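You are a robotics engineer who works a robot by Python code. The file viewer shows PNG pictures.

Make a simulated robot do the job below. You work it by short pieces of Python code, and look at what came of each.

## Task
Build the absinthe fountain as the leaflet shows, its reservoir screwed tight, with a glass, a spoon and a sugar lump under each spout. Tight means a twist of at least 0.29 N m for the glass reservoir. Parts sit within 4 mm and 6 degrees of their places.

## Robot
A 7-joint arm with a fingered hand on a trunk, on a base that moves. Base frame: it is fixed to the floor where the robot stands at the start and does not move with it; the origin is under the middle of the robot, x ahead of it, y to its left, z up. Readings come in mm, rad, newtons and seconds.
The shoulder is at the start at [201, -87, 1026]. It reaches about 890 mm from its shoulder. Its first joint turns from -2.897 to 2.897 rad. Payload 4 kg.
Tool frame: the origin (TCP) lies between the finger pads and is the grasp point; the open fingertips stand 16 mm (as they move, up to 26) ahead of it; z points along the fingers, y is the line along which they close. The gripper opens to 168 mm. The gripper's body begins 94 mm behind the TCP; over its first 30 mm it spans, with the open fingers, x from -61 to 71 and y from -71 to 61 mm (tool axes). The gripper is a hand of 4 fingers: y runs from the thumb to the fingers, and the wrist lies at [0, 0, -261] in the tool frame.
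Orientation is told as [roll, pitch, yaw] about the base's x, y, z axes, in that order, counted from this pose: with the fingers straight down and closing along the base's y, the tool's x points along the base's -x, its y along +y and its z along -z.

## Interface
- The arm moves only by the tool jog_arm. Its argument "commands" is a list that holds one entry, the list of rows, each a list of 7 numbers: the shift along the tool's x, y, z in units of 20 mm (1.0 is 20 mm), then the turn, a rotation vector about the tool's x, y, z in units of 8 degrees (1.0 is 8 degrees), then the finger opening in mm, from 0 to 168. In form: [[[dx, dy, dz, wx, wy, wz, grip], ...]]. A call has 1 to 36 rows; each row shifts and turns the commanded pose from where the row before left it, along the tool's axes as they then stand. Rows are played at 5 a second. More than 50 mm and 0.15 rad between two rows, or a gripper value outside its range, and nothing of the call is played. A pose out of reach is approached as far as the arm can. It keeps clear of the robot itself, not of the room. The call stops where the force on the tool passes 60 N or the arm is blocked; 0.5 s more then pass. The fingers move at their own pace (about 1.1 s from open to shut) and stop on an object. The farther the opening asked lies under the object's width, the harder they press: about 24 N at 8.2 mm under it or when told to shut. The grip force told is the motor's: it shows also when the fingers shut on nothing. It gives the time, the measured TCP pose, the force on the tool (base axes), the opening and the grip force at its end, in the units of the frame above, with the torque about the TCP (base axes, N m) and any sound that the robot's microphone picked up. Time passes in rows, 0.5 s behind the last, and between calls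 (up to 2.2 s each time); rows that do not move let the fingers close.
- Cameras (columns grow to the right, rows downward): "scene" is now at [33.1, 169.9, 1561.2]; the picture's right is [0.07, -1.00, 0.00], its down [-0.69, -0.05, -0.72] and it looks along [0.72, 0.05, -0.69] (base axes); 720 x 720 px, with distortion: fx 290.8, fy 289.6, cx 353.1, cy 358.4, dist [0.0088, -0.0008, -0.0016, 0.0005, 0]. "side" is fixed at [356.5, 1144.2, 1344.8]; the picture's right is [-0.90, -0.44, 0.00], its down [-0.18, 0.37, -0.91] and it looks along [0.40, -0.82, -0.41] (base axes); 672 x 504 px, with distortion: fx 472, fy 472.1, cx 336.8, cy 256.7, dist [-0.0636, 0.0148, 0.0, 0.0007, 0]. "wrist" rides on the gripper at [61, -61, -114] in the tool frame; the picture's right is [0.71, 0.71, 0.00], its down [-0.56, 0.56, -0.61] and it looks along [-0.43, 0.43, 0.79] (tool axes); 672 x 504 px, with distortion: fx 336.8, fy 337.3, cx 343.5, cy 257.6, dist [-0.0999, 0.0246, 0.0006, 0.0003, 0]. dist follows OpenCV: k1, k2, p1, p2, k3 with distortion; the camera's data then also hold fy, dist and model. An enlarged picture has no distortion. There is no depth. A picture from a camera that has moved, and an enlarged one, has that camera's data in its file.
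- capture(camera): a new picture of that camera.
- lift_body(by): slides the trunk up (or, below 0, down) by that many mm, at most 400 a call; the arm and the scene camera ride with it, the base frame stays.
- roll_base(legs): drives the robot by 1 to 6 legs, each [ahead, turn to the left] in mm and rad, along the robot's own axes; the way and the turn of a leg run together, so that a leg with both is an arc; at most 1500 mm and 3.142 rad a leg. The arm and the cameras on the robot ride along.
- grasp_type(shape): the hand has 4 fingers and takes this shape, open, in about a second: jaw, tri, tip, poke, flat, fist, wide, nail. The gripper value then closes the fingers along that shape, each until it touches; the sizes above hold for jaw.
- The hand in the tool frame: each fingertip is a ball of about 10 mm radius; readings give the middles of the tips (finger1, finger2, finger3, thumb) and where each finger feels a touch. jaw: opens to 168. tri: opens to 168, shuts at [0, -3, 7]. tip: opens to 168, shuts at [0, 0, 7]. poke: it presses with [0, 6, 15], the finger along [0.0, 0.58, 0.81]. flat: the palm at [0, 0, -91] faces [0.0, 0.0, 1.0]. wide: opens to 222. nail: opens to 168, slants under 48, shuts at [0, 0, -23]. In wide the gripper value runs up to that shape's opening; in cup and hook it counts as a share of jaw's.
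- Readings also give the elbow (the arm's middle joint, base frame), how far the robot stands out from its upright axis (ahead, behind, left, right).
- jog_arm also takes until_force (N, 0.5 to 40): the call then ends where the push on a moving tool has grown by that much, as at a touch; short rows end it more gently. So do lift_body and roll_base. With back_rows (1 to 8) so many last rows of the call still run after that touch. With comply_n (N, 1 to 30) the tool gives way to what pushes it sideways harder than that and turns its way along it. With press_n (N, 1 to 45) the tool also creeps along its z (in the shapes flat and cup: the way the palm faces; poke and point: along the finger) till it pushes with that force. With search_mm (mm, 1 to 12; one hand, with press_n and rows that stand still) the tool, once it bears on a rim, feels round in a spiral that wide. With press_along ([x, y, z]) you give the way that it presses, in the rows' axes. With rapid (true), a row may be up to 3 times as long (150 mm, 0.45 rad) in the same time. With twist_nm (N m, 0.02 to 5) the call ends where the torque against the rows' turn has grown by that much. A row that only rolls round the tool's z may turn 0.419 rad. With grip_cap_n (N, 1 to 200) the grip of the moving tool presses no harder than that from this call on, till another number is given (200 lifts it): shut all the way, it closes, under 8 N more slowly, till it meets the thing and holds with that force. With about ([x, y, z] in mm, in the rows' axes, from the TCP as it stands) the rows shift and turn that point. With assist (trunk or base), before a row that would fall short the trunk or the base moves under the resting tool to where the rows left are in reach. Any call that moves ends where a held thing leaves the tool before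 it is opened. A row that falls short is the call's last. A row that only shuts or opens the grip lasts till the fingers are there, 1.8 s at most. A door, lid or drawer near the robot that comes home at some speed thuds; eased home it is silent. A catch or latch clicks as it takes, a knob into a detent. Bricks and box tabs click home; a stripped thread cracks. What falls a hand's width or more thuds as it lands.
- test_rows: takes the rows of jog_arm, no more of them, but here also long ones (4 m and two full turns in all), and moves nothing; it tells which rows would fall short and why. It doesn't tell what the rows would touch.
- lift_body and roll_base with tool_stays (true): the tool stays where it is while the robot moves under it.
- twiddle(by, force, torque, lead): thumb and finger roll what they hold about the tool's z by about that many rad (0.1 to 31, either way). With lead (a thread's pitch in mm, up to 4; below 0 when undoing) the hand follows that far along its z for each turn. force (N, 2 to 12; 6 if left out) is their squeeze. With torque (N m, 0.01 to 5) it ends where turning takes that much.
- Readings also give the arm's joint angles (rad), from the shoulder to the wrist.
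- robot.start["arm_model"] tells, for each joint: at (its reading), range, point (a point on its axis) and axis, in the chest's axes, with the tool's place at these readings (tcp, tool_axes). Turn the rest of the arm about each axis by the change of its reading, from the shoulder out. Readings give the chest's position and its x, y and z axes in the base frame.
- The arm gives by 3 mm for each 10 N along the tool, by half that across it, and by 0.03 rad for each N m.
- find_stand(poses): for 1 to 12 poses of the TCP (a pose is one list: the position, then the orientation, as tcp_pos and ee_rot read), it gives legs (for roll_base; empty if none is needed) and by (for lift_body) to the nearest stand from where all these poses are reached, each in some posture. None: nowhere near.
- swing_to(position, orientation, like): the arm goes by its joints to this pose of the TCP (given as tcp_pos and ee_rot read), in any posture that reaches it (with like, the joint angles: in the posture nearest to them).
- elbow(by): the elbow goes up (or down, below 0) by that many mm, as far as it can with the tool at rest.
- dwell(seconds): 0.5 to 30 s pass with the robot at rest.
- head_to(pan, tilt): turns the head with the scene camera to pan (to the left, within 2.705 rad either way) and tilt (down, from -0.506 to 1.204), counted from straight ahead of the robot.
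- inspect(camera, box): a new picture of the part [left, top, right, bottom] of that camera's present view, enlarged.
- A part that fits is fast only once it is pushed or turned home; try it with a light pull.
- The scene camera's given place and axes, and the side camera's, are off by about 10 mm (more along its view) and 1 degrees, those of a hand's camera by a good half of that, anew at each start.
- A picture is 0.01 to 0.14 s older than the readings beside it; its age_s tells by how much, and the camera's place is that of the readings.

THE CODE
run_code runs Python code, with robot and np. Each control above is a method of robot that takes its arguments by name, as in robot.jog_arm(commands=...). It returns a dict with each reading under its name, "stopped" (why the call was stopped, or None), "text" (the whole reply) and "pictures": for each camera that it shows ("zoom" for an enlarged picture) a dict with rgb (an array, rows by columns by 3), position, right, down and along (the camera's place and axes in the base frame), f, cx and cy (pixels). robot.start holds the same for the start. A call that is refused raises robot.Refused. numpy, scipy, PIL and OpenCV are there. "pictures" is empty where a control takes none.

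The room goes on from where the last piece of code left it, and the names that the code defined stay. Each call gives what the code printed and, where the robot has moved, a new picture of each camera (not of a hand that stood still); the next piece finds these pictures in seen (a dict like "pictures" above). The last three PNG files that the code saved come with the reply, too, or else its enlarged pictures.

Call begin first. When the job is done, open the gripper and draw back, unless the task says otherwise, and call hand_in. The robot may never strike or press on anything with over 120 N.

Request:
begin()

```text
The code runs in /workdir/runs/start0.
time_s: 0.0
tcp_pos: [483.7, -145.7, 1195.9]
ee_rot: [0.0, -0.001, -0.001]
force: [-0.3, -0.7, 0.4]
moment: [0.01, 0.03, 0.01]
grip_width: 167.7
grip_force: 0.0
shape: jaw
fingertips: [[93.3, -0.2, 7.3], [-0.5, 93.4, 7.3], [-92.8, -0.4, 6.6], [-0.4, -92.6, 6.6]]
joint angles: [0.55, -0.344, -0.087, 1.482, 0.0, 1.747, -1.778]
elbow: [215.6, -86.8, 1370.6]
trunk travel left (down, up): [-590.0, 0.0]
robot x, y, heading: [-2.3, -0.1, -0.002]
stands out: [589.0, 255.0, 267.0, 267.0]
chest position: [-0.0, -0.9, 1106.3]
chest axes: [[1.0, 0.0, 0.0], [0.0, 1.0, 0.0], [0.0, 0.0, 1.0]]
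head pan, tilt: [0.073, 0.761]
at 0 s; pictures: scene, wrist, side
```

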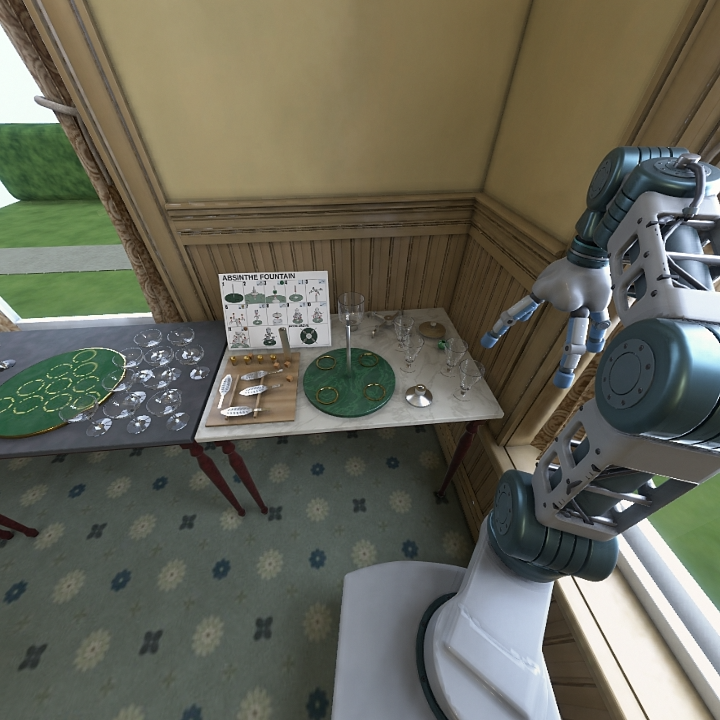

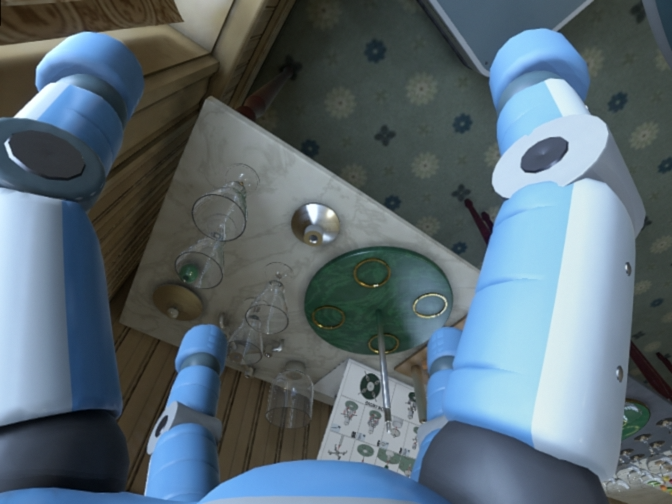

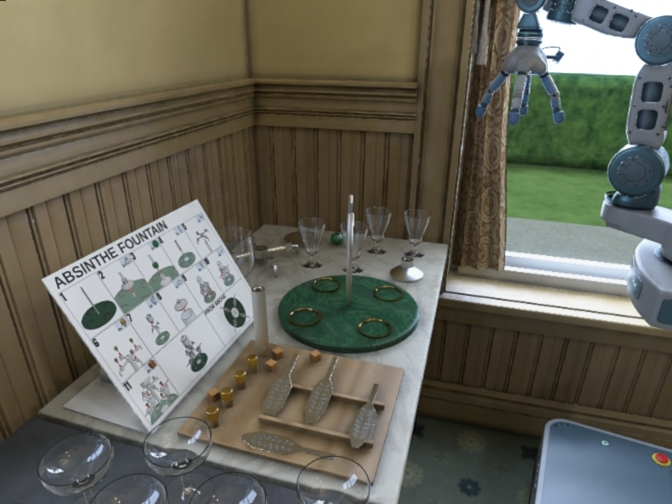

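```python
r=robot.inspect(camera="scene", box=[212,255,342,365])
r2=robot.inspect(camera="side", box=[30,190,280,440])
r3=robot.inspect(camera="scene", box=[320,280,500,430])
print(r['text']); print(robot.start.keys()); print(robot.start['arm_model'])
```

```text
5.55 times; it has an f, cx and cy of its own
dict_keys(['stopped', 'text', 'time_s', 'tcp_pos', 'ee_rot', 'force', 'moment', 'grip_width', 'grip_force', 'shape', 'fingertips', 'joint angles', 'elbow', 'trunk travel left (down, up)', 'robot x, y, heading', 'stands out', 'chest position', 'chest axes', 'head pan, tilt', 'pictures', 'arm_model'])
{'at': [0.55048, -0.34313, -0.08692, 1.48144, 0.00017, 1.74707, -1.77832], 'range': [[-2.86234, 2.86234], [-2.35619, 2.35619], [-1.46608, 2.05949], [0.03491, 2.56563], [-1.46608, 1.46608], [-2.00713, 2.00713], [-3.00197, 3.00197]], 'point': [[60.0, 0.0, -159.7], [201.5, -86.8, -79.7], [201.5, -86.8, 0.1], [214.2, -89.5, 264.5], [411.8, -131.1, 337.0], [484.0, -146.3, 350.1], [484.0, -146.2, 280.1]], 'axis': [[0.0, 0.0, -1.0], [0.0, 0.0, -1.0], [0.2058, 0.9786, 0.0], [0.2058, 0.9786, 0.0], [0.1716, -0.0361, -0.9845], [0.2059, 0.9786, 0.0], [0.0001, 0.0, -1.0]], 'slides': [False, False, False, False, False, False, False], 'tcp': [484.0, -146.2, 89.3], 'tool_axes': [[-1.0, -0.0001, -0.0001], [-0.0001, 1.0, 0.0], [0.0001, 0.0, -1.0]]}
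at 0 s; pictures: 002_zoom.png, 003_zoom.png, 004_zoom.png
```

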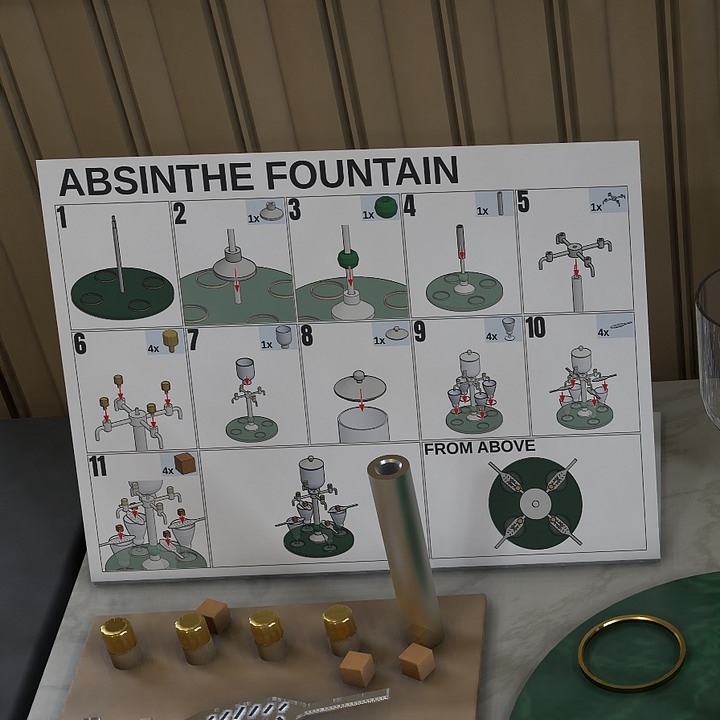

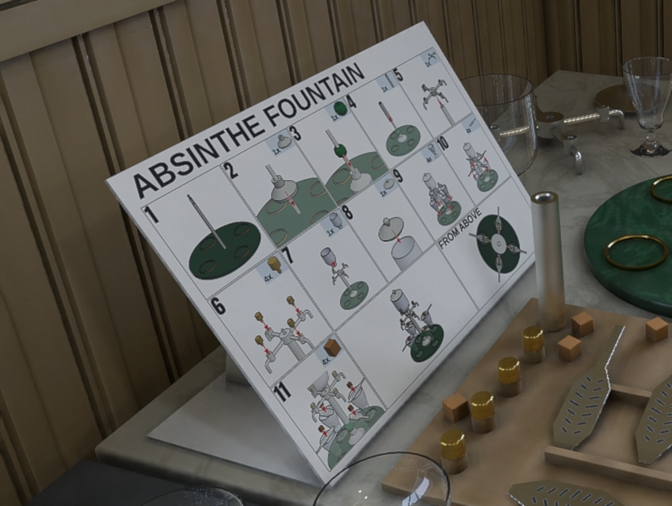

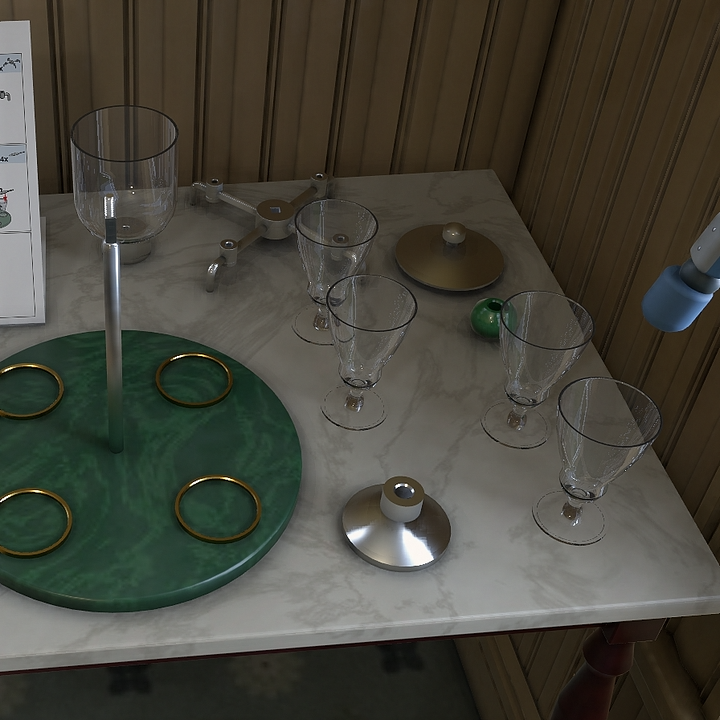

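```python
r=robot.inspect(camera="scene", box=[200,325,320,445])
r2=robot.inspect(camera="side", box=[180,280,420,460])
r3=robot.inspect(camera="side", box=[210,170,450,350])
for k,v in robot.start['pictures'].items():
    print(k,{a:(b if a!='rgb' else b.shape) for a,b in v.items()})
print({a:(b if a!='rgb' else b.shape) for a,b in r['pictures']['zoom'].items()})
```

```text
scene {'position': array([  33.1,  169.9, 1561.2]), 'right': array([ 0.0741, -0.9973,  0.    ]), 'down': array([-0.6883, -0.0511, -0.7237]), 'along': array([ 0.7217,  0.0536, -0.6902]), 'f': 290.8, 'cx': 353.1, 'cy': 358.4, 'fy': 289.6, 'dist': array([ 0.0088, -0.0008, -0.0016,  0.0005,  0.    ]), 'model': 'radial', 'age_s': 0.045, 'rgb': (720, 720, 3)}
wrist {'position': array([ 423.4, -208.5, 1307.9]), 'right': array([-7.070e-01,  7.072e-01,  1.000e-04]), 'down': array([0.5579, 0.5577, 0.6147]), 'along': array([ 0.4346,  0.4348, -0.7888]), 'f': 336.8, 'cx': 343.5, 'cy': 257.6, 'fy': 337.3, 'dist': array([-0.0999,  0.0246,  0.0006,  0.0003,  0.    ]), 'model': 'radial', 'age_s': 0.031, 'rgb': (504, 672, 3)}
side {'position': array([ 356.5, 1144.2, 1344.8]), 'right': array([-0.8974, -0.4412,  0.    ]), 'down': array([-0.1806,  0.3675, -0.9123]), 'along': array([ 0.4025, -0.8188, -0.4095]), 'f': 472.0, 'cx': 336.8, 'cy': 256.7, 'fy': 472.1, 'dist': array([-0.0636,  0.0148,  0.    ,  0.0007,  0.    ]), 'model': 'radial', 'age_s': 0.082, 'rgb': (504, 672, 3)}
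{'position': array([  33.1,  169.9, 1561.2]), 'right': array([ 0.0741, -0.9973,  0.    ]), 'down': array([-0.6883, -0.0511, -0.7237]), 'along': array([ 0.7217,  0.0536, -0.6902]), 'f': 1737.8, 'cx': 915.7, 'cy': 200.1, 'age_s': 0.045, 'rgb': (720, 720, 3)}
at 0 s; pictures: 005_zoom.png, 006_zoom.png, 007_zoom.png
```

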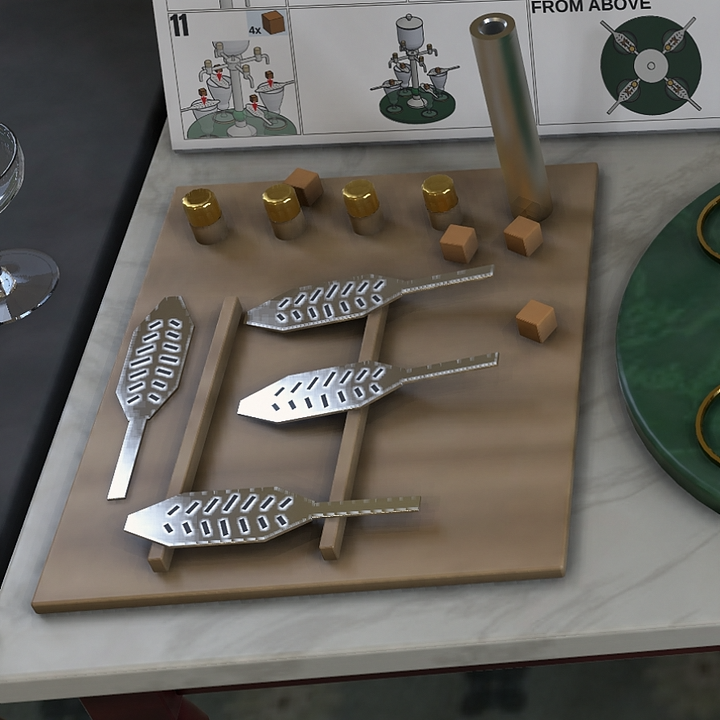

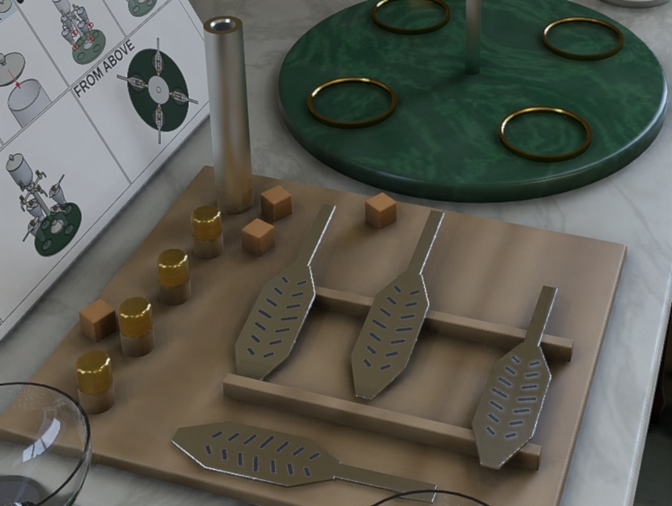

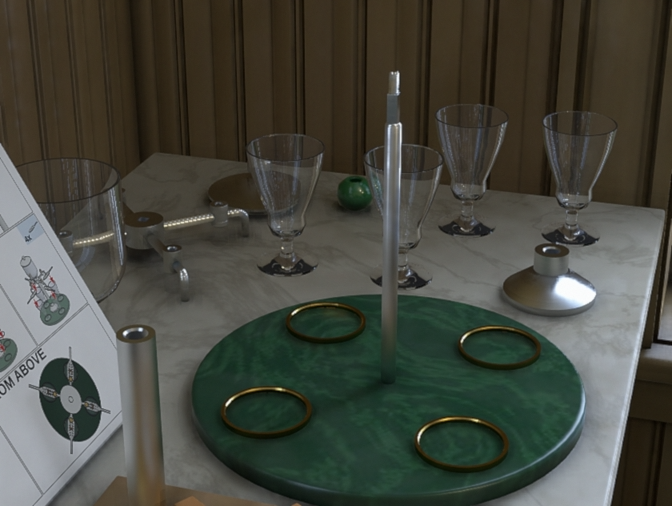

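```python
import cv2, json, os, pickle
from scipy.spatial.transform import Rotation as Rot
from scipy.optimize import least_squares
from PIL import Image, ImageDraw
np.set_printoptions(precision=2, suppress=True, linewidth=150)
R0=np.diag([-1.,1,-1])
def rpy2R(e): return Rot.from_euler('xyz',e).as_matrix()@R0
def R2rpy(R): return Rot.from_matrix(R@R0.T).as_euler('xyz')
def camK(p):
    return np.array([[p['f'],0,p['cx']],[0,p.get('fy',p['f']),p['cy']],[0,0,1.]]), np.array(p.get('dist',np.zeros(5)),float)
def camR(p):
    M=np.array([p['right'],p['down'],p['along']],float).T
    U,_,V=np.linalg.svd(M); return U@V
def ray(p,uv):
    K,d=camK(p)
    n=cv2.undistortPointsIter(np.array([[uv]],float),K,d,None,None,(3,100,1e-10))[0,0]
    v=camR(p)@np.array([n[0],n[1],1]); return np.array(p['position'],float), v/np.linalg.norm(v)
def proj(p,X):
    K,d=camK(p); X=np.atleast_2d(np.array(X,float))
    Xc=(X-np.array(p['position']))@camR(p)
    uv=cv2.projectPoints(Xc,np.zeros(3),np.zeros(3),K,d)[0][:,0]
    return uv if len(uv)>1 else uv[0]
def onz(p,uv,z):
    o,v=ray(p,uv); return o+v*(z-o[2])/v[2]
def tri(*obs):
    A=np.zeros((3,3));b=np.zeros(3);rs=[]
    for p,uv in obs:
        o,v=ray(p,uv);M=np.eye(3)-np.outer(v,v);A+=M;b+=M@o;rs.append((o,M))
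    X=np.linalg.solve(A,b)
    return X,[round(float(np.linalg.norm(M@(X-o))),1) for o,M in rs]
S0=robot.start['pictures']
z_a=robot.inspect(camera="scene", box=[320,280,500,430])['pictures']['zoom']
z_b=robot.inspect(camera="side", box=[210,170,450,350])['pictures']['zoom']
z_c=robot.inspect(camera="scene", box=[200,325,320,445])['pictures']['zoom']
z_d=robot.inspect(camera="side", box=[180,280,420,460])['pictures']['zoom']
for n,a,b in [('rodtop',(109,197),(394,72)),('rodbase',(116,448),(388,379)),('foot top',(403,489),(552,250)),('ball top',(494,305),(356,179)),('ring FR',(217,508),(499,346)),('ring BR',(193,378),(326,320)),('hub',(275,209),(145,218)),('g4 rim',(609,411),(579,121)),('g3 rim',(546,320),(472,113)),('g1 rim',(336,223),(286,146)),('g2 rim',(371,303),(404,158))]:
    print(n,tri((z_a,a),(z_b,b)))
for n,a,b in [('tubetop',(492,25),(223,24)),('key1',(198,197),(93,361)),('key4',(437,184),(205,213)),('tray corner',(563,570),(627,245)),('tray corner2',(597,163),(207,167)),('lump',(536,312),(381,201))]:
    print(n,tri((z_c,a),(z_d,b)))
print('table corner',tri((S0['scene'],(503,412)),(S0['side'],(447,245))))
```

```text
rodtop (array([ 765.63,  242.29, 1046.15]), [1.0, 1.0])
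rodbase (array([767.24, 239.39, 766.65]), [3.4, 3.4])
foot top (array([705.14, -13.07, 800.47]), [2.1, 2.1])
ball top (array([ 981.49, -134.49,  783.99]), [4.4, 4.4])
ring FR (array([700.15, 144.41, 768.98]), [3.3, 3.3])
ring BR (array([862.85, 171.65, 770.4 ]), [3.7, 3.7])
hub (array([1121.13,   89.91,  793.71]), [4.9, 4.9])
g4 rim (array([ 731.34, -169.44,  882.92]), [3.4, 3.4])
g3 rim (array([ 842.39, -138.34,  884.15]), [4.2, 4.2])
g1 rim (array([975.92,  39.88, 882.53]), [4.1, 4.1])
g2 rim (array([855.57,  14.56, 881.79]), [3.1, 3.1])
tubetop (array([847.88, 487.56, 913.21]), [2.1, 2.1])
key1 (array([810.18, 691.33, 790.74]), [2.0, 2.0])
key4 (array([835.04, 541.28, 790.87]), [3.0, 3.0])
tray corner (array([569.01, 402.95, 758.49]), [2.8, 2.8])
tray corner2 (array([898.95, 453.69, 756.8 ]), [2.8, 2.8])
lump (array([741.1 , 456.01, 776.23]), [2.7, 2.7])
table corner (array([ 659.56, -293.69,  746.69]), [1.2, 1.2])
at 0 s; pictures: 009_zoom.png, 010_zoom.png, 011_zoom.png
```

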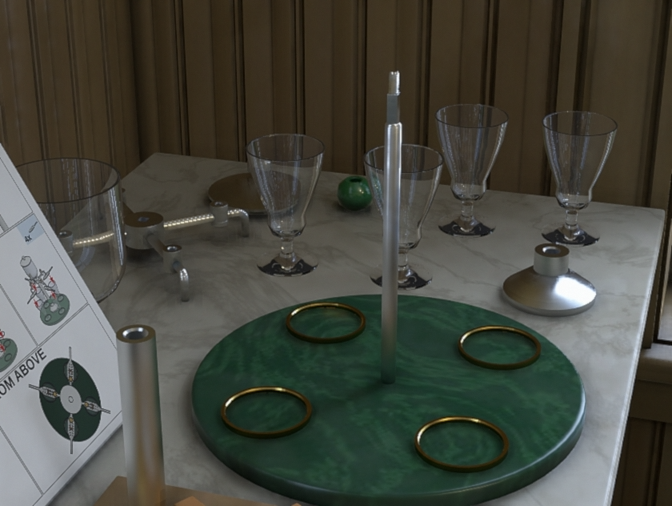

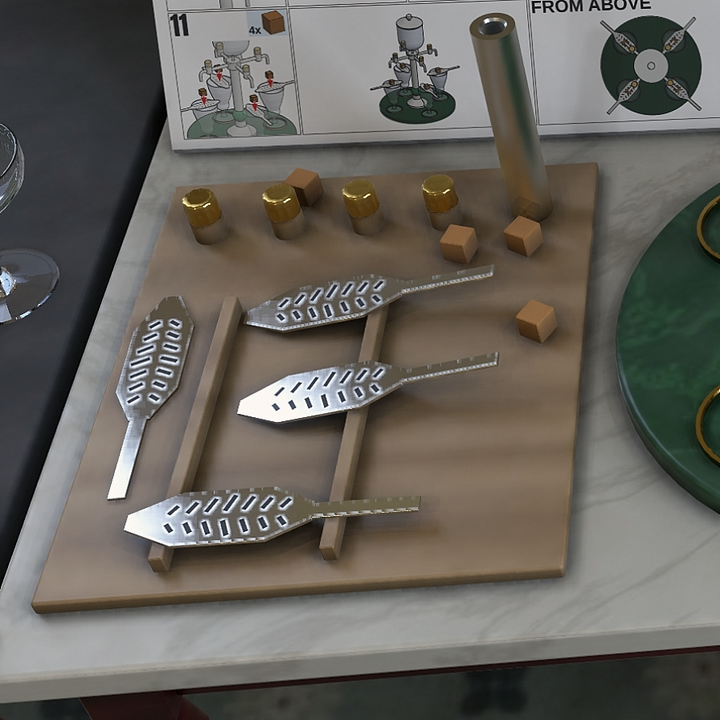

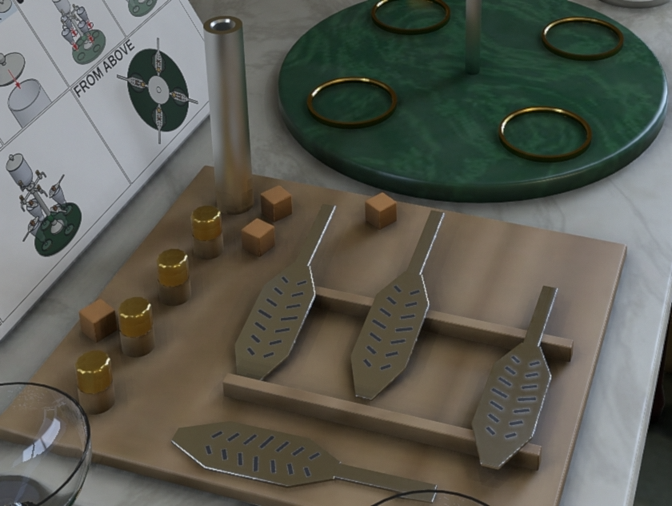

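```python
def save(name,img):
    Image.fromarray(np.asarray(img).astype(np.uint8)).save(name)
ims=[]
for pan,tilt in [(1.3,0.9),(-1.3,0.9),(2.6,0.9),(0.1,1.2)]:
    r=robot.head_to(pan=pan,tilt=tilt)
    p=robot.capture(camera='scene')['pictures']['scene']; ims.append(p['rgb'])
    print(p['position'])
save('look.png',np.vstack([np.hstack(ims[:2]),np.hstack(ims[2:])]))
r=robot.head_to(pan=0.073,tilt=0.761)
print(r['text'])
```

```text
[ -37.3  244.7 1548.7]
[ -37.2   81.2 1548.7]
[-132.8  206.6 1548.7]
[   1.1  169.  1526.7]
time_s: 12.1
tcp_pos: [483.7, -145.8, 1195.9]
ee_rot: [0.0, -0.001, -0.001]
force: [-0.7, 0.6, -0.5]
moment: [0.03, 0.0, -0.01]
grip_width: 167.7
grip_force: 0.2
shape: jaw
fingertips: [[93.3, -0.2, 7.3], [-0.5, 93.4, 7.3], [-92.8, -0.4, 6.6], [-0.4, -92.6, 6.6]]
joint angles: [0.55, -0.344, -0.087, 1.482, 0.0, 1.747, -1.778]
elbow: [215.6, -86.8, 1370.6]
trunk travel left (down, up): [-590.0, 0.0]
robot x, y, heading: [-2.3, -0.1, -0.002]
stands out: [589.0, 255.0, 267.0, 267.0]
chest position: [-0.0, -0.9, 1106.3]
chest axes: [[1.0, 0.0, 0.0], [0.0, 1.0, 0.0], [0.0, 0.0, 1.0]]
head pan, tilt: [0.073, 0.759]
at 12 s; pictures: scene, wrist, side, look.png
```

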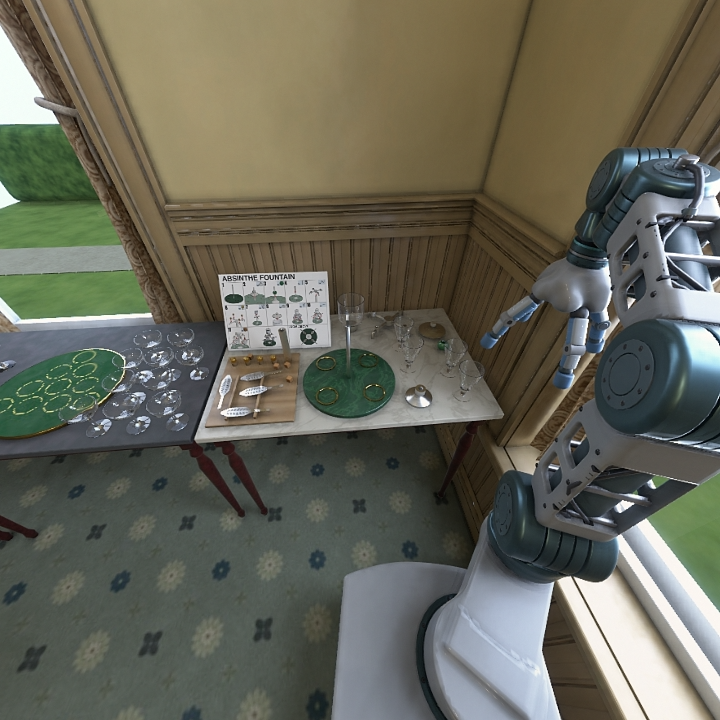

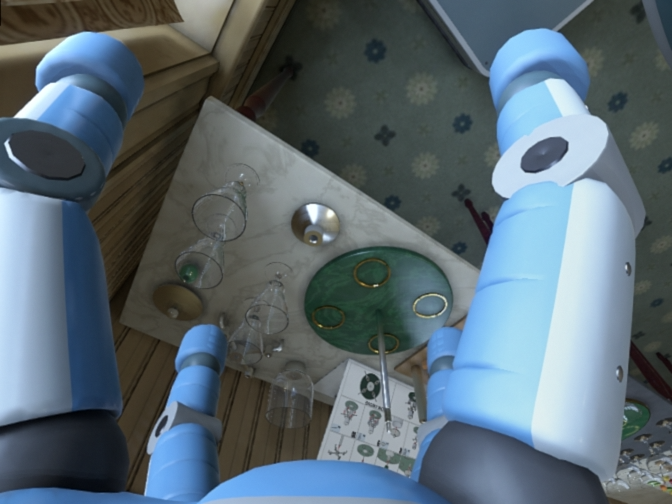

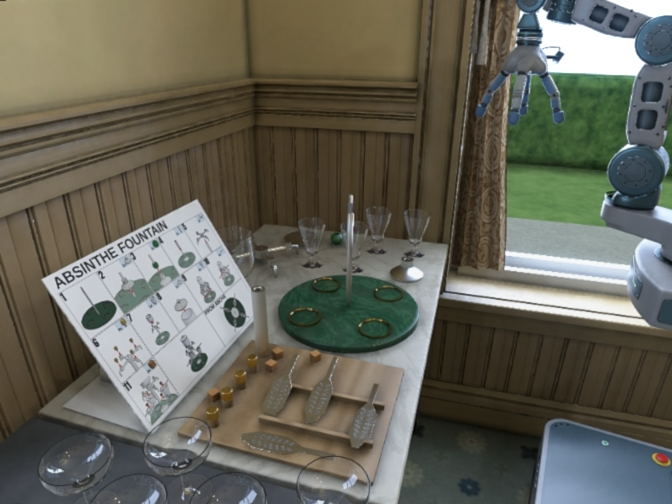

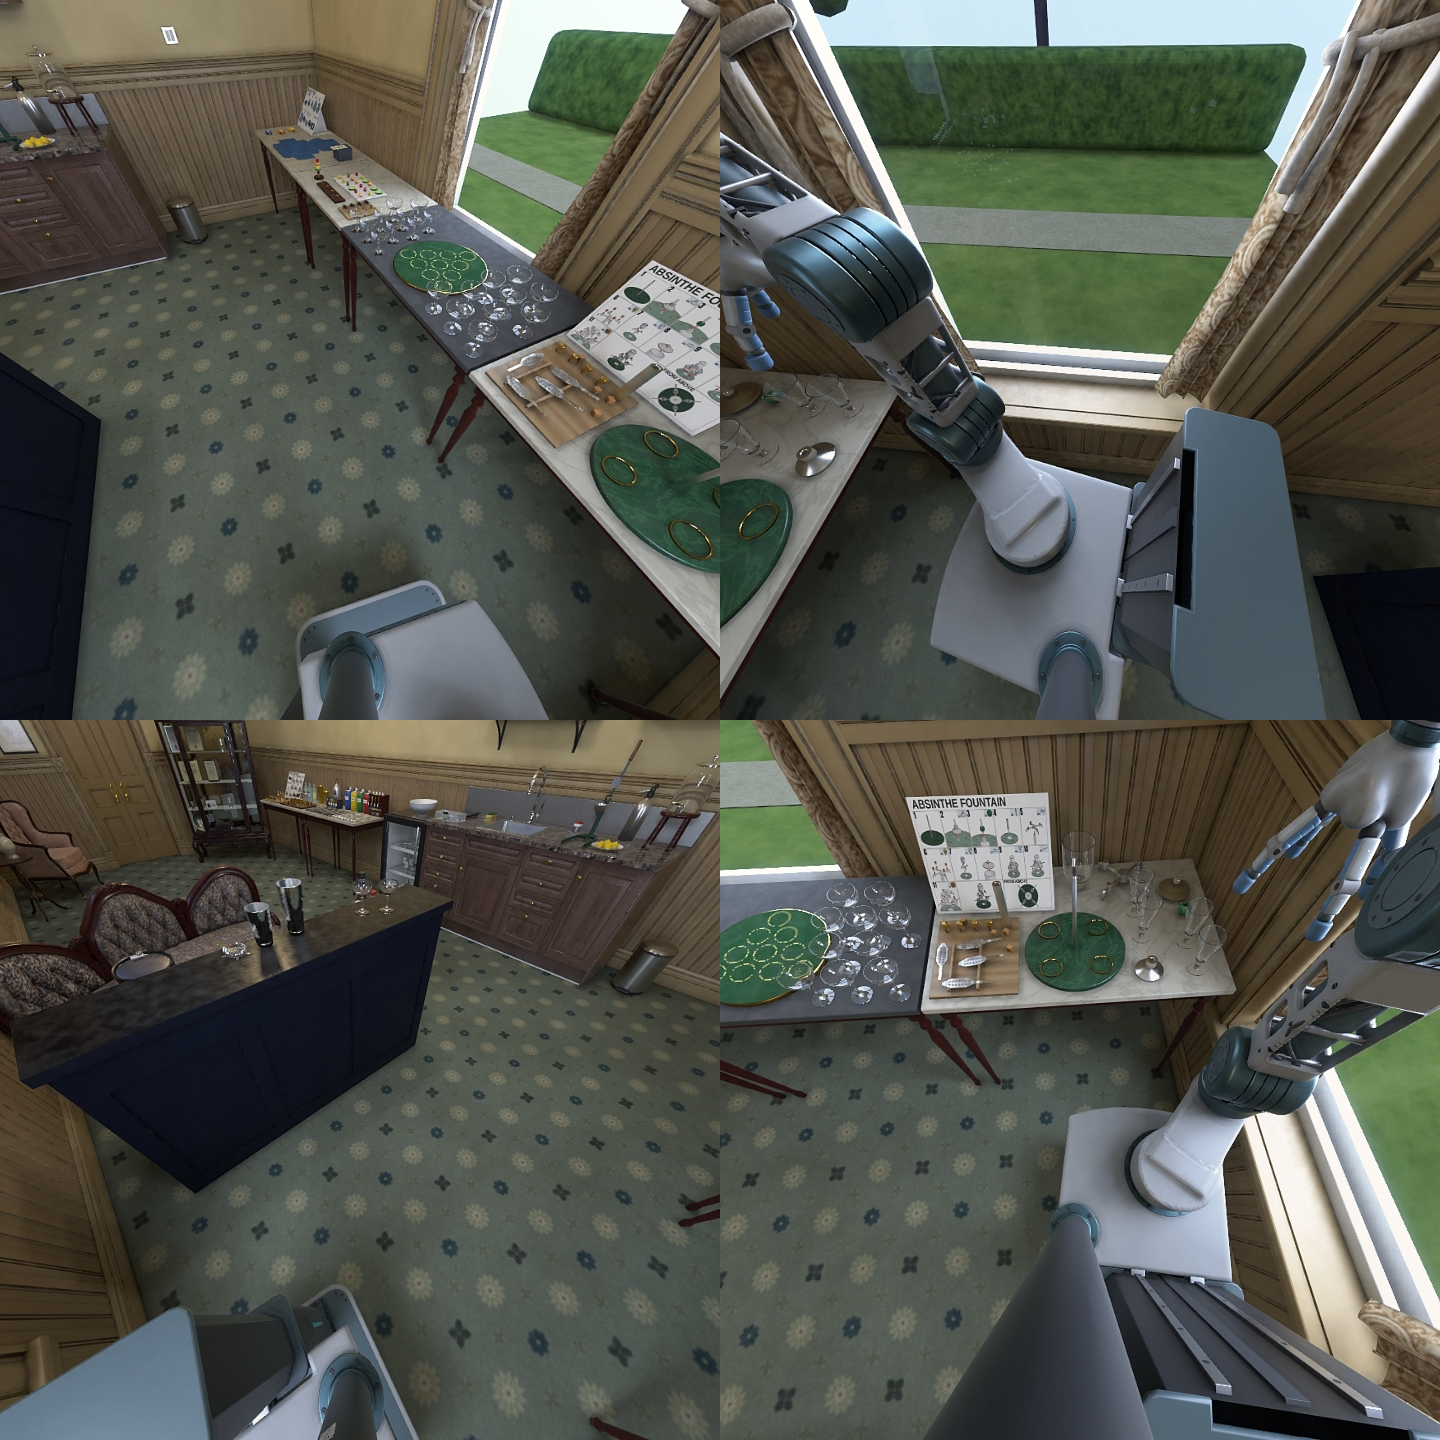

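```python
r=robot.roll_base(legs=[[140,1.0],[150,-0.843]])
print(r['text'])
r=robot.head_to(pan=-0.1,tilt=0.9)
```

```text
time_s: 17.3
tcp_pos: [733.6, 70.0, 1195.9]
ee_rot: [0.001, -0.002, 0.152]
force: [-0.1, -0.6, 0.4]
moment: [-0.04, -0.01, -0.01]
grip_width: 167.7
grip_force: 0.1
shape: jaw
fingertips: [[93.3, -0.2, 7.3], [-0.5, 93.4, 7.3], [-92.8, -0.4, 6.6], [-0.4, -92.6, 6.6]]
joint angles: [0.55, -0.344, -0.087, 1.48, 0.0, 1.749, -1.78]
elbow: [461.9, 89.4, 1371.6]
trunk travel left (down, up): [-590.0, 0.0]
robot x, y, heading: [232.8, 139.5, 0.152]
stands out: [589.0, 258.0, 267.0, 267.0]
chest position: [233.9, 141.5, 1106.1]
chest axes: [[0.9886, 0.1509, 0.0001], [-0.1509, 0.9886, -0.0002], [-0.0001, 0.0002, 1.0]]
head pan, tilt: [0.073, 0.759]
at 18 s; pictures: scene, wrist, side
```

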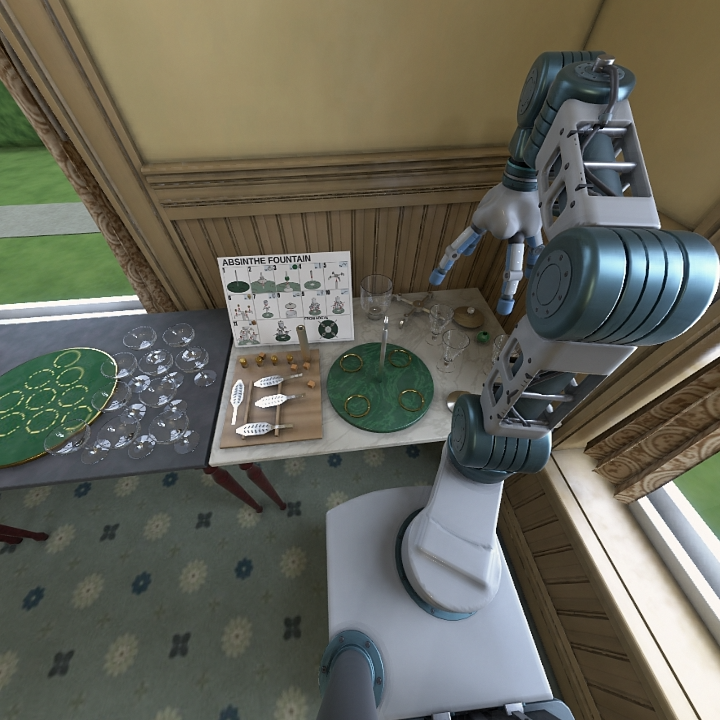

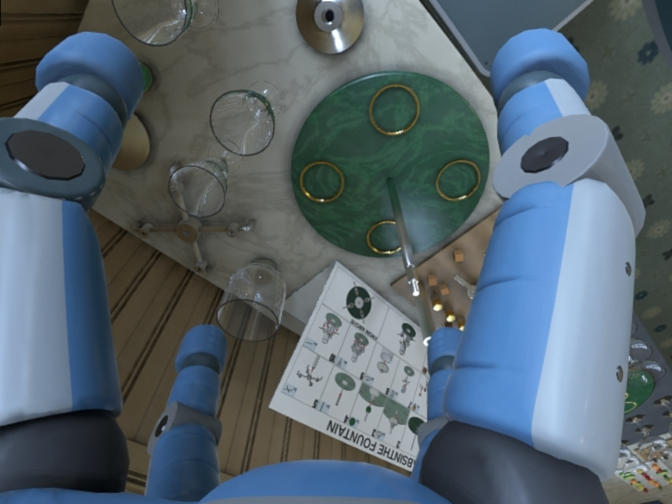

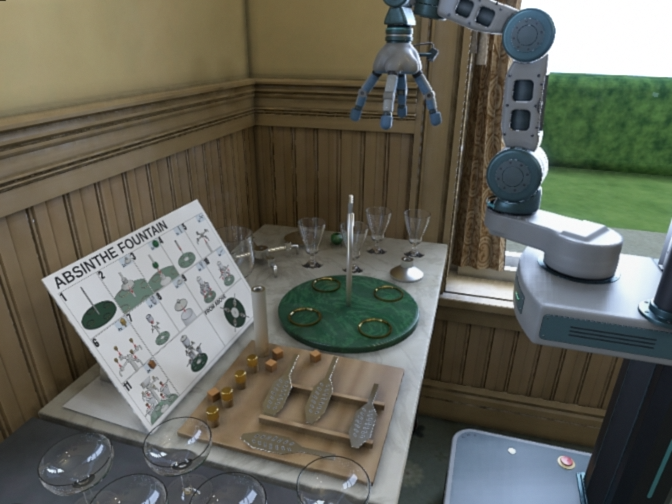

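```python
ST={}
def upd(r):
    if 'tcp_pos' in r:
        ST.update({k:v for k,v in r.items() if k not in('pictures',)})
        ST['p']=np.array(r['tcp_pos'],float); ST['R']=rpy2R(r['ee_rot'])
    return r
def brief(r=None):
    r=r or ST
    print('t',r.get('time_s'),'tcp',np.array(r['tcp_pos']),'rot',np.round(r['ee_rot'],3).tolist(),'F',np.array(r['force']),'M',np.round(r['moment'],2).tolist(),'w',r['grip_width'],'gf',r['grip_force'],'q',np.round(r['joint angles'],2).tolist(),'STOP:' +str(r['stopped']) if r.get('stopped') else '')
def Rz(a): return Rot.from_euler('z',a).as_matrix()
def Ry(a): return Rot.from_euler('y',a).as_matrix()
def Rx(a): return Rot.from_euler('x',a).as_matrix()
def down(yaw): return Rz(yaw)@R0
G={'g':168.}
def mkrows(p0,Ra,p1,Rb,g0,g1,step=25,rstep=0.11,n=None):
    rv=Rot.from_matrix(Ra.T@Rb).as_rotvec()
    if n is None: n=max(1,int(np.ceil(np.linalg.norm(p1-p0)/step-1e-6)),int(np.ceil(np.linalg.norm(rv)/rstep-1e-6)))
    rows=[];Rc=Ra.copy();dR=Rot.from_rotvec(rv/n).as_matrix()
    for i in range(n):
        d=Rc.T@((p1-p0)/n)
        rows.append([float(x) for x in list(d/20)+list(rv/n/np.radians(8))+[g0+(g1-g0)*(i+1)/n]])
        Rc=Rc@dR
    return rows
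def jog(rows,**kw):
    for i in range(0,len(rows),36):
        r=upd(robot.jog_arm(commands=[rows[i:i+36]],**kw))
        G['g']=rows[min(i+35,len(rows)-1)][6]
        if r['stopped']: print('STOPPED',r['stopped']); break
    return r
def go(p=None,R=None,g=None,step=25,rstep=0.11,test=False,n=None,**kw):
    p=ST['p'] if p is None else np.array(p,float); R=ST['R'] if R is None else R
    g=G['g'] if g is None else g
    rows=mkrows(ST['p'],ST['R'],p,R,g,g,step,rstep,n)
    if test:
        t=robot.test_rows(commands=[rows[:36]]); print(t['text']); return t
    r=jog(rows,**kw)
    e=p-ST['p']; er=Rot.from_matrix(R@ST['R'].T).as_rotvec()
    if np.linalg.norm(e)>2.5 or np.linalg.norm(er)>0.02: print('  err',e,np.round(er,3).tolist())
    return r
def rel(d,**kw): return go(ST['p']+np.array(d,float),**kw)
def grip(g,n=1,**kw): return jog([[0,0,0,0,0,0,float(g)]]*n,**kw)
upd(robot.dwell(seconds=0.5)); brief()
sc=seen['scene']; sd=seen['side']
for n,a,b in [('leaf TL',(218,257),(42,279)),('leaf TR',(351,251),(197,200)),('leaf BL',(234,346),(145,428)),('platform FL top',(326,510),(520,277)),('table FL',(209,463),(390,520))]:
    print(n,tri((sc,a),(sd,b)))
for uv in [(478,289),(209,463),(450,437)]: print(onz(sc,uv,750))
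print(onz(sd,(257,226),750),onz(sd,(447,245),750))
t=robot.test_rows(commands=[[[0,0,0,0,0,0,168]]]); print(t)
```

```text
t 19.0 tcp [ 733.7   70.2 1195.7] rot [0.0, 0.0, 0.153] F [-0.4 -0.3  0.1] M [-0.04, 0.01, 0.02] w 167.7 gf 0.0 q [0.55, -0.34, -0.09, 1.48, 0.0, 1.75, -1.78] 
leaf TL (array([1047.11,  773.8 , 1019.  ]), [2.2, 2.2])
leaf TR (array([1106.19,  350.19, 1018.36]), [2.2, 2.2])
leaf BL (array([896.26, 758.5 , 764.75]), [7.1, 7.1])
platform FL top (array([366.19, 351.14, 974.66]), [26.0, 26.0])
table FL (array([485.26, 710.71, 735.09]), [0.5, 0.5])
[1273.15 -186.07  750.  ]
[480.18 703.12 750.  ]
[589.36  36.94 750.  ]
[1318.97 -160.77  750.  ] [ 659.18 -287.71  750.  ]
{'stopped': None, 'text': 'every row is in reach\nfingertips at the last pose, as now bent (base frame): [[642.0, 56.0, 1189.0], [720.0, 162.0, 1189.0], [826.0, 84.0, 1189.0], [748.0, -22.0, 1189.0]]', 'every row is in reach': '', 'fingertips at the last pose, as now bent (base frame)': [[642.0, 56.0, 1189.0], [720.0, 162.0, 1189.0], [826.0, 84.0, 1189.0], [748.0, -22.0, 1189.0]], 'pictures': {}}
at 19 s; pictures: scene, wrist, side
```

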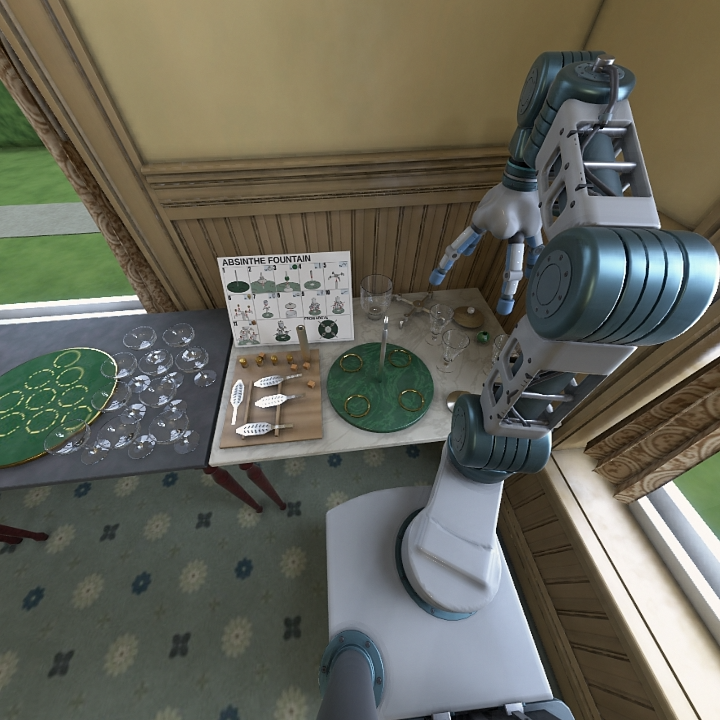

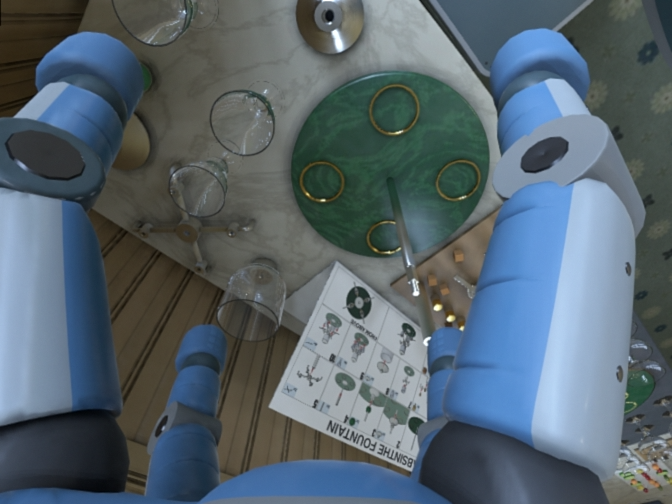

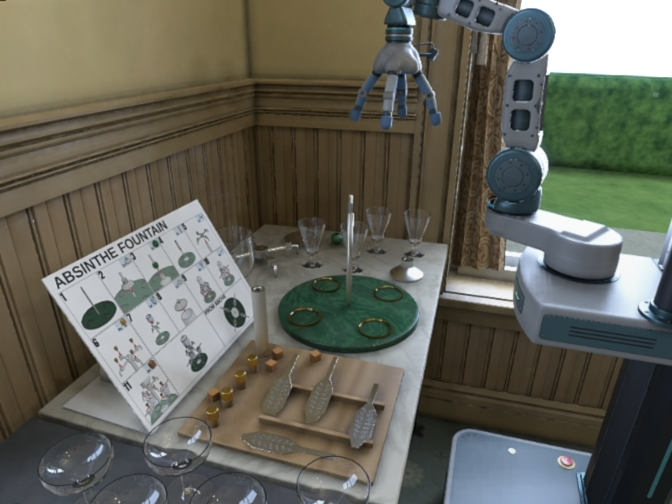

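```python
go([800,500,1160],down(-0.63),test=True)
r=go([800,500,1160],down(-0.63)); brief()
print(r['text'])
```

```text
every row is in reach
fingertips at the last pose, as now bent (base frame): [[726.0, 555.0, 1153.0], [855.0, 575.0, 1153.0], [876.0, 445.0, 1153.0], [746.0, 425.0, 1153.0]]
t 23.3 tcp [ 800.4  499.1 1159.4] rot [0.001, 0.003, -0.631] F [1.  0.  0.8] M [-0.03, 0.0, 0.02] w 167.7 gf 0.0 q [-0.36, -0.12, 0.69, 0.52, 0.0, 1.93, -0.31] 
time_s: 23.3
tcp_pos: [800.4, 499.1, 1159.4]
ee_rot: [0.001, 0.003, -0.631]
force: [1.0, 0.0, 0.8]
moment: [-0.03, 0.0, 0.02]
grip_width: 167.7
grip_force: 0.0
shape: jaw
fingertips: [[93.3, -0.2, 7.3], [-0.5, 93.4, 7.3], [-92.8, -0.4, 6.6], [-0.4, -92.6, 6.6]]
joint angles: [-0.36, -0.122, 0.691, 0.517, 0.003, 1.934, -0.309]
elbow: [591.5, 348.3, 1286.1]
joints allow a turn about the tool's z of: [3.316, -2.618]
trunk travel left (down, up): [-590.0, 0.0]
robot x, y, heading: [232.7, 139.5, 0.152]
stands out: [695.0, 258.0, 348.0, 267.0]
chest position: [234.0, 141.6, 1106.1]
chest axes: [[0.9884, 0.1519, -0.0001], [-0.1519, 0.9884, -0.0003], [0.0001, 0.0003, 1.0]]
head pan, tilt: [-0.101, 0.902]
at 23 s; pictures: scene, wrist, side
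```

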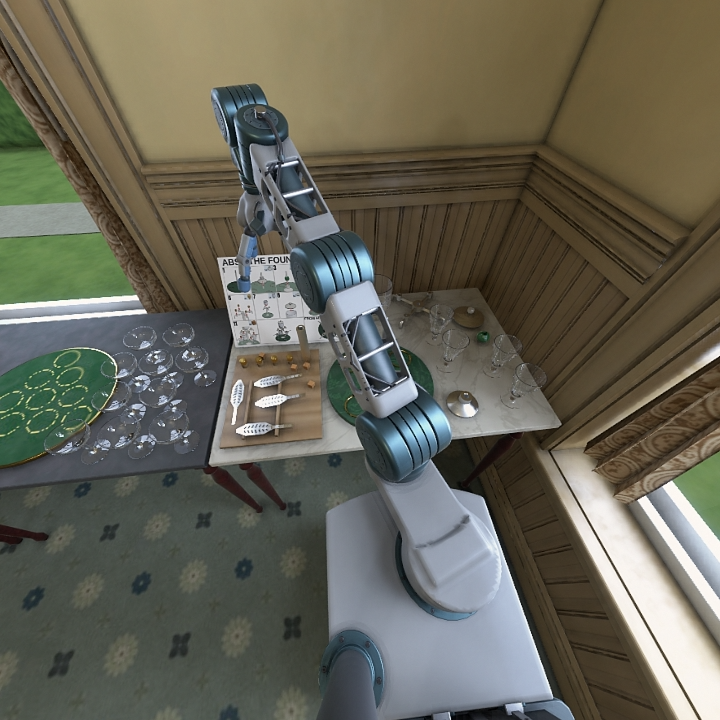

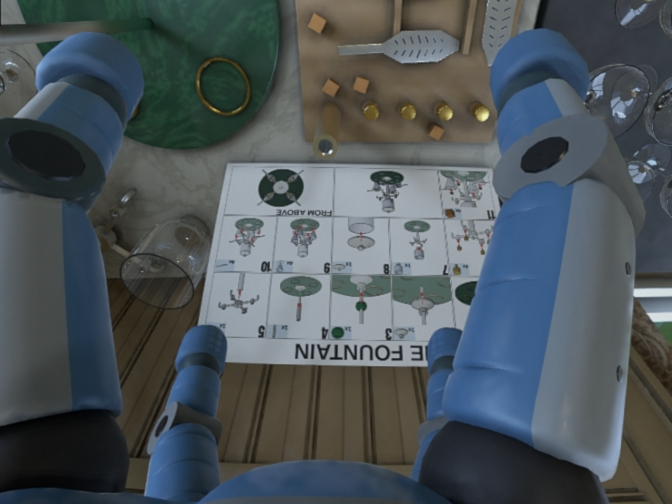

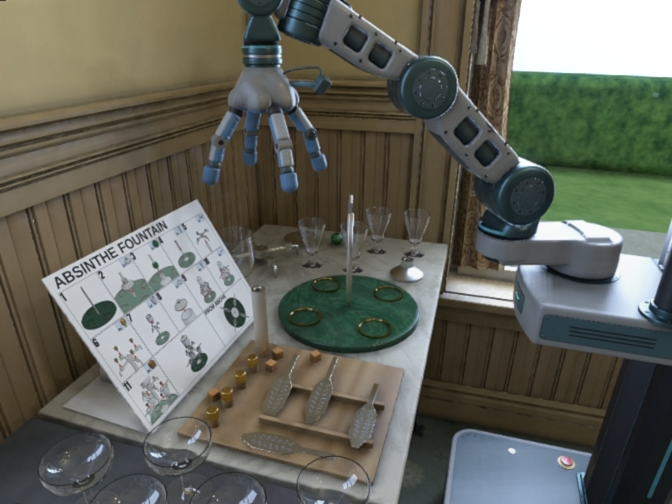

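```python
def zoom(cam,box):
    return robot.inspect(camera=cam,box=[int(round(b)) for b in box])['pictures']['zoom']
def zc(cam,u,v,k=6):
    W,H=(720,720) if cam=='scene' else (672,504)
    w,h=W/k,H/k
    u=min(max(u,w/2),W-w/2); v=min(max(v,h/2),H-h/2)
    return zoom(cam,[u-w/2,v-h/2,u+w/2,v+h/2])
def up(img,k): return cv2.resize(img,None,fx=k,fy=k,interpolation=cv2.INTER_CUBIC)
a=[zc('wrist',u,v)['rgb'][::-1,::-1] for u,v in [(390,200),(278,200),(470,205)]]
save('a1.png',up(np.hstack(a[:2]),1.4))
b=[zc('wrist',u,v)['rgb'][::-1,::-1] for u,v in [(390,250),(278,250),(400,305),(270,305)]]
save('a2.png',up(np.vstack([np.hstack(b[2:]),np.hstack(b[:2])]),1.3))
save('a3.png',up(a[2],1.5))
```

```text
at 23 s; pictures: a1.png, a2.png, a3.png
```

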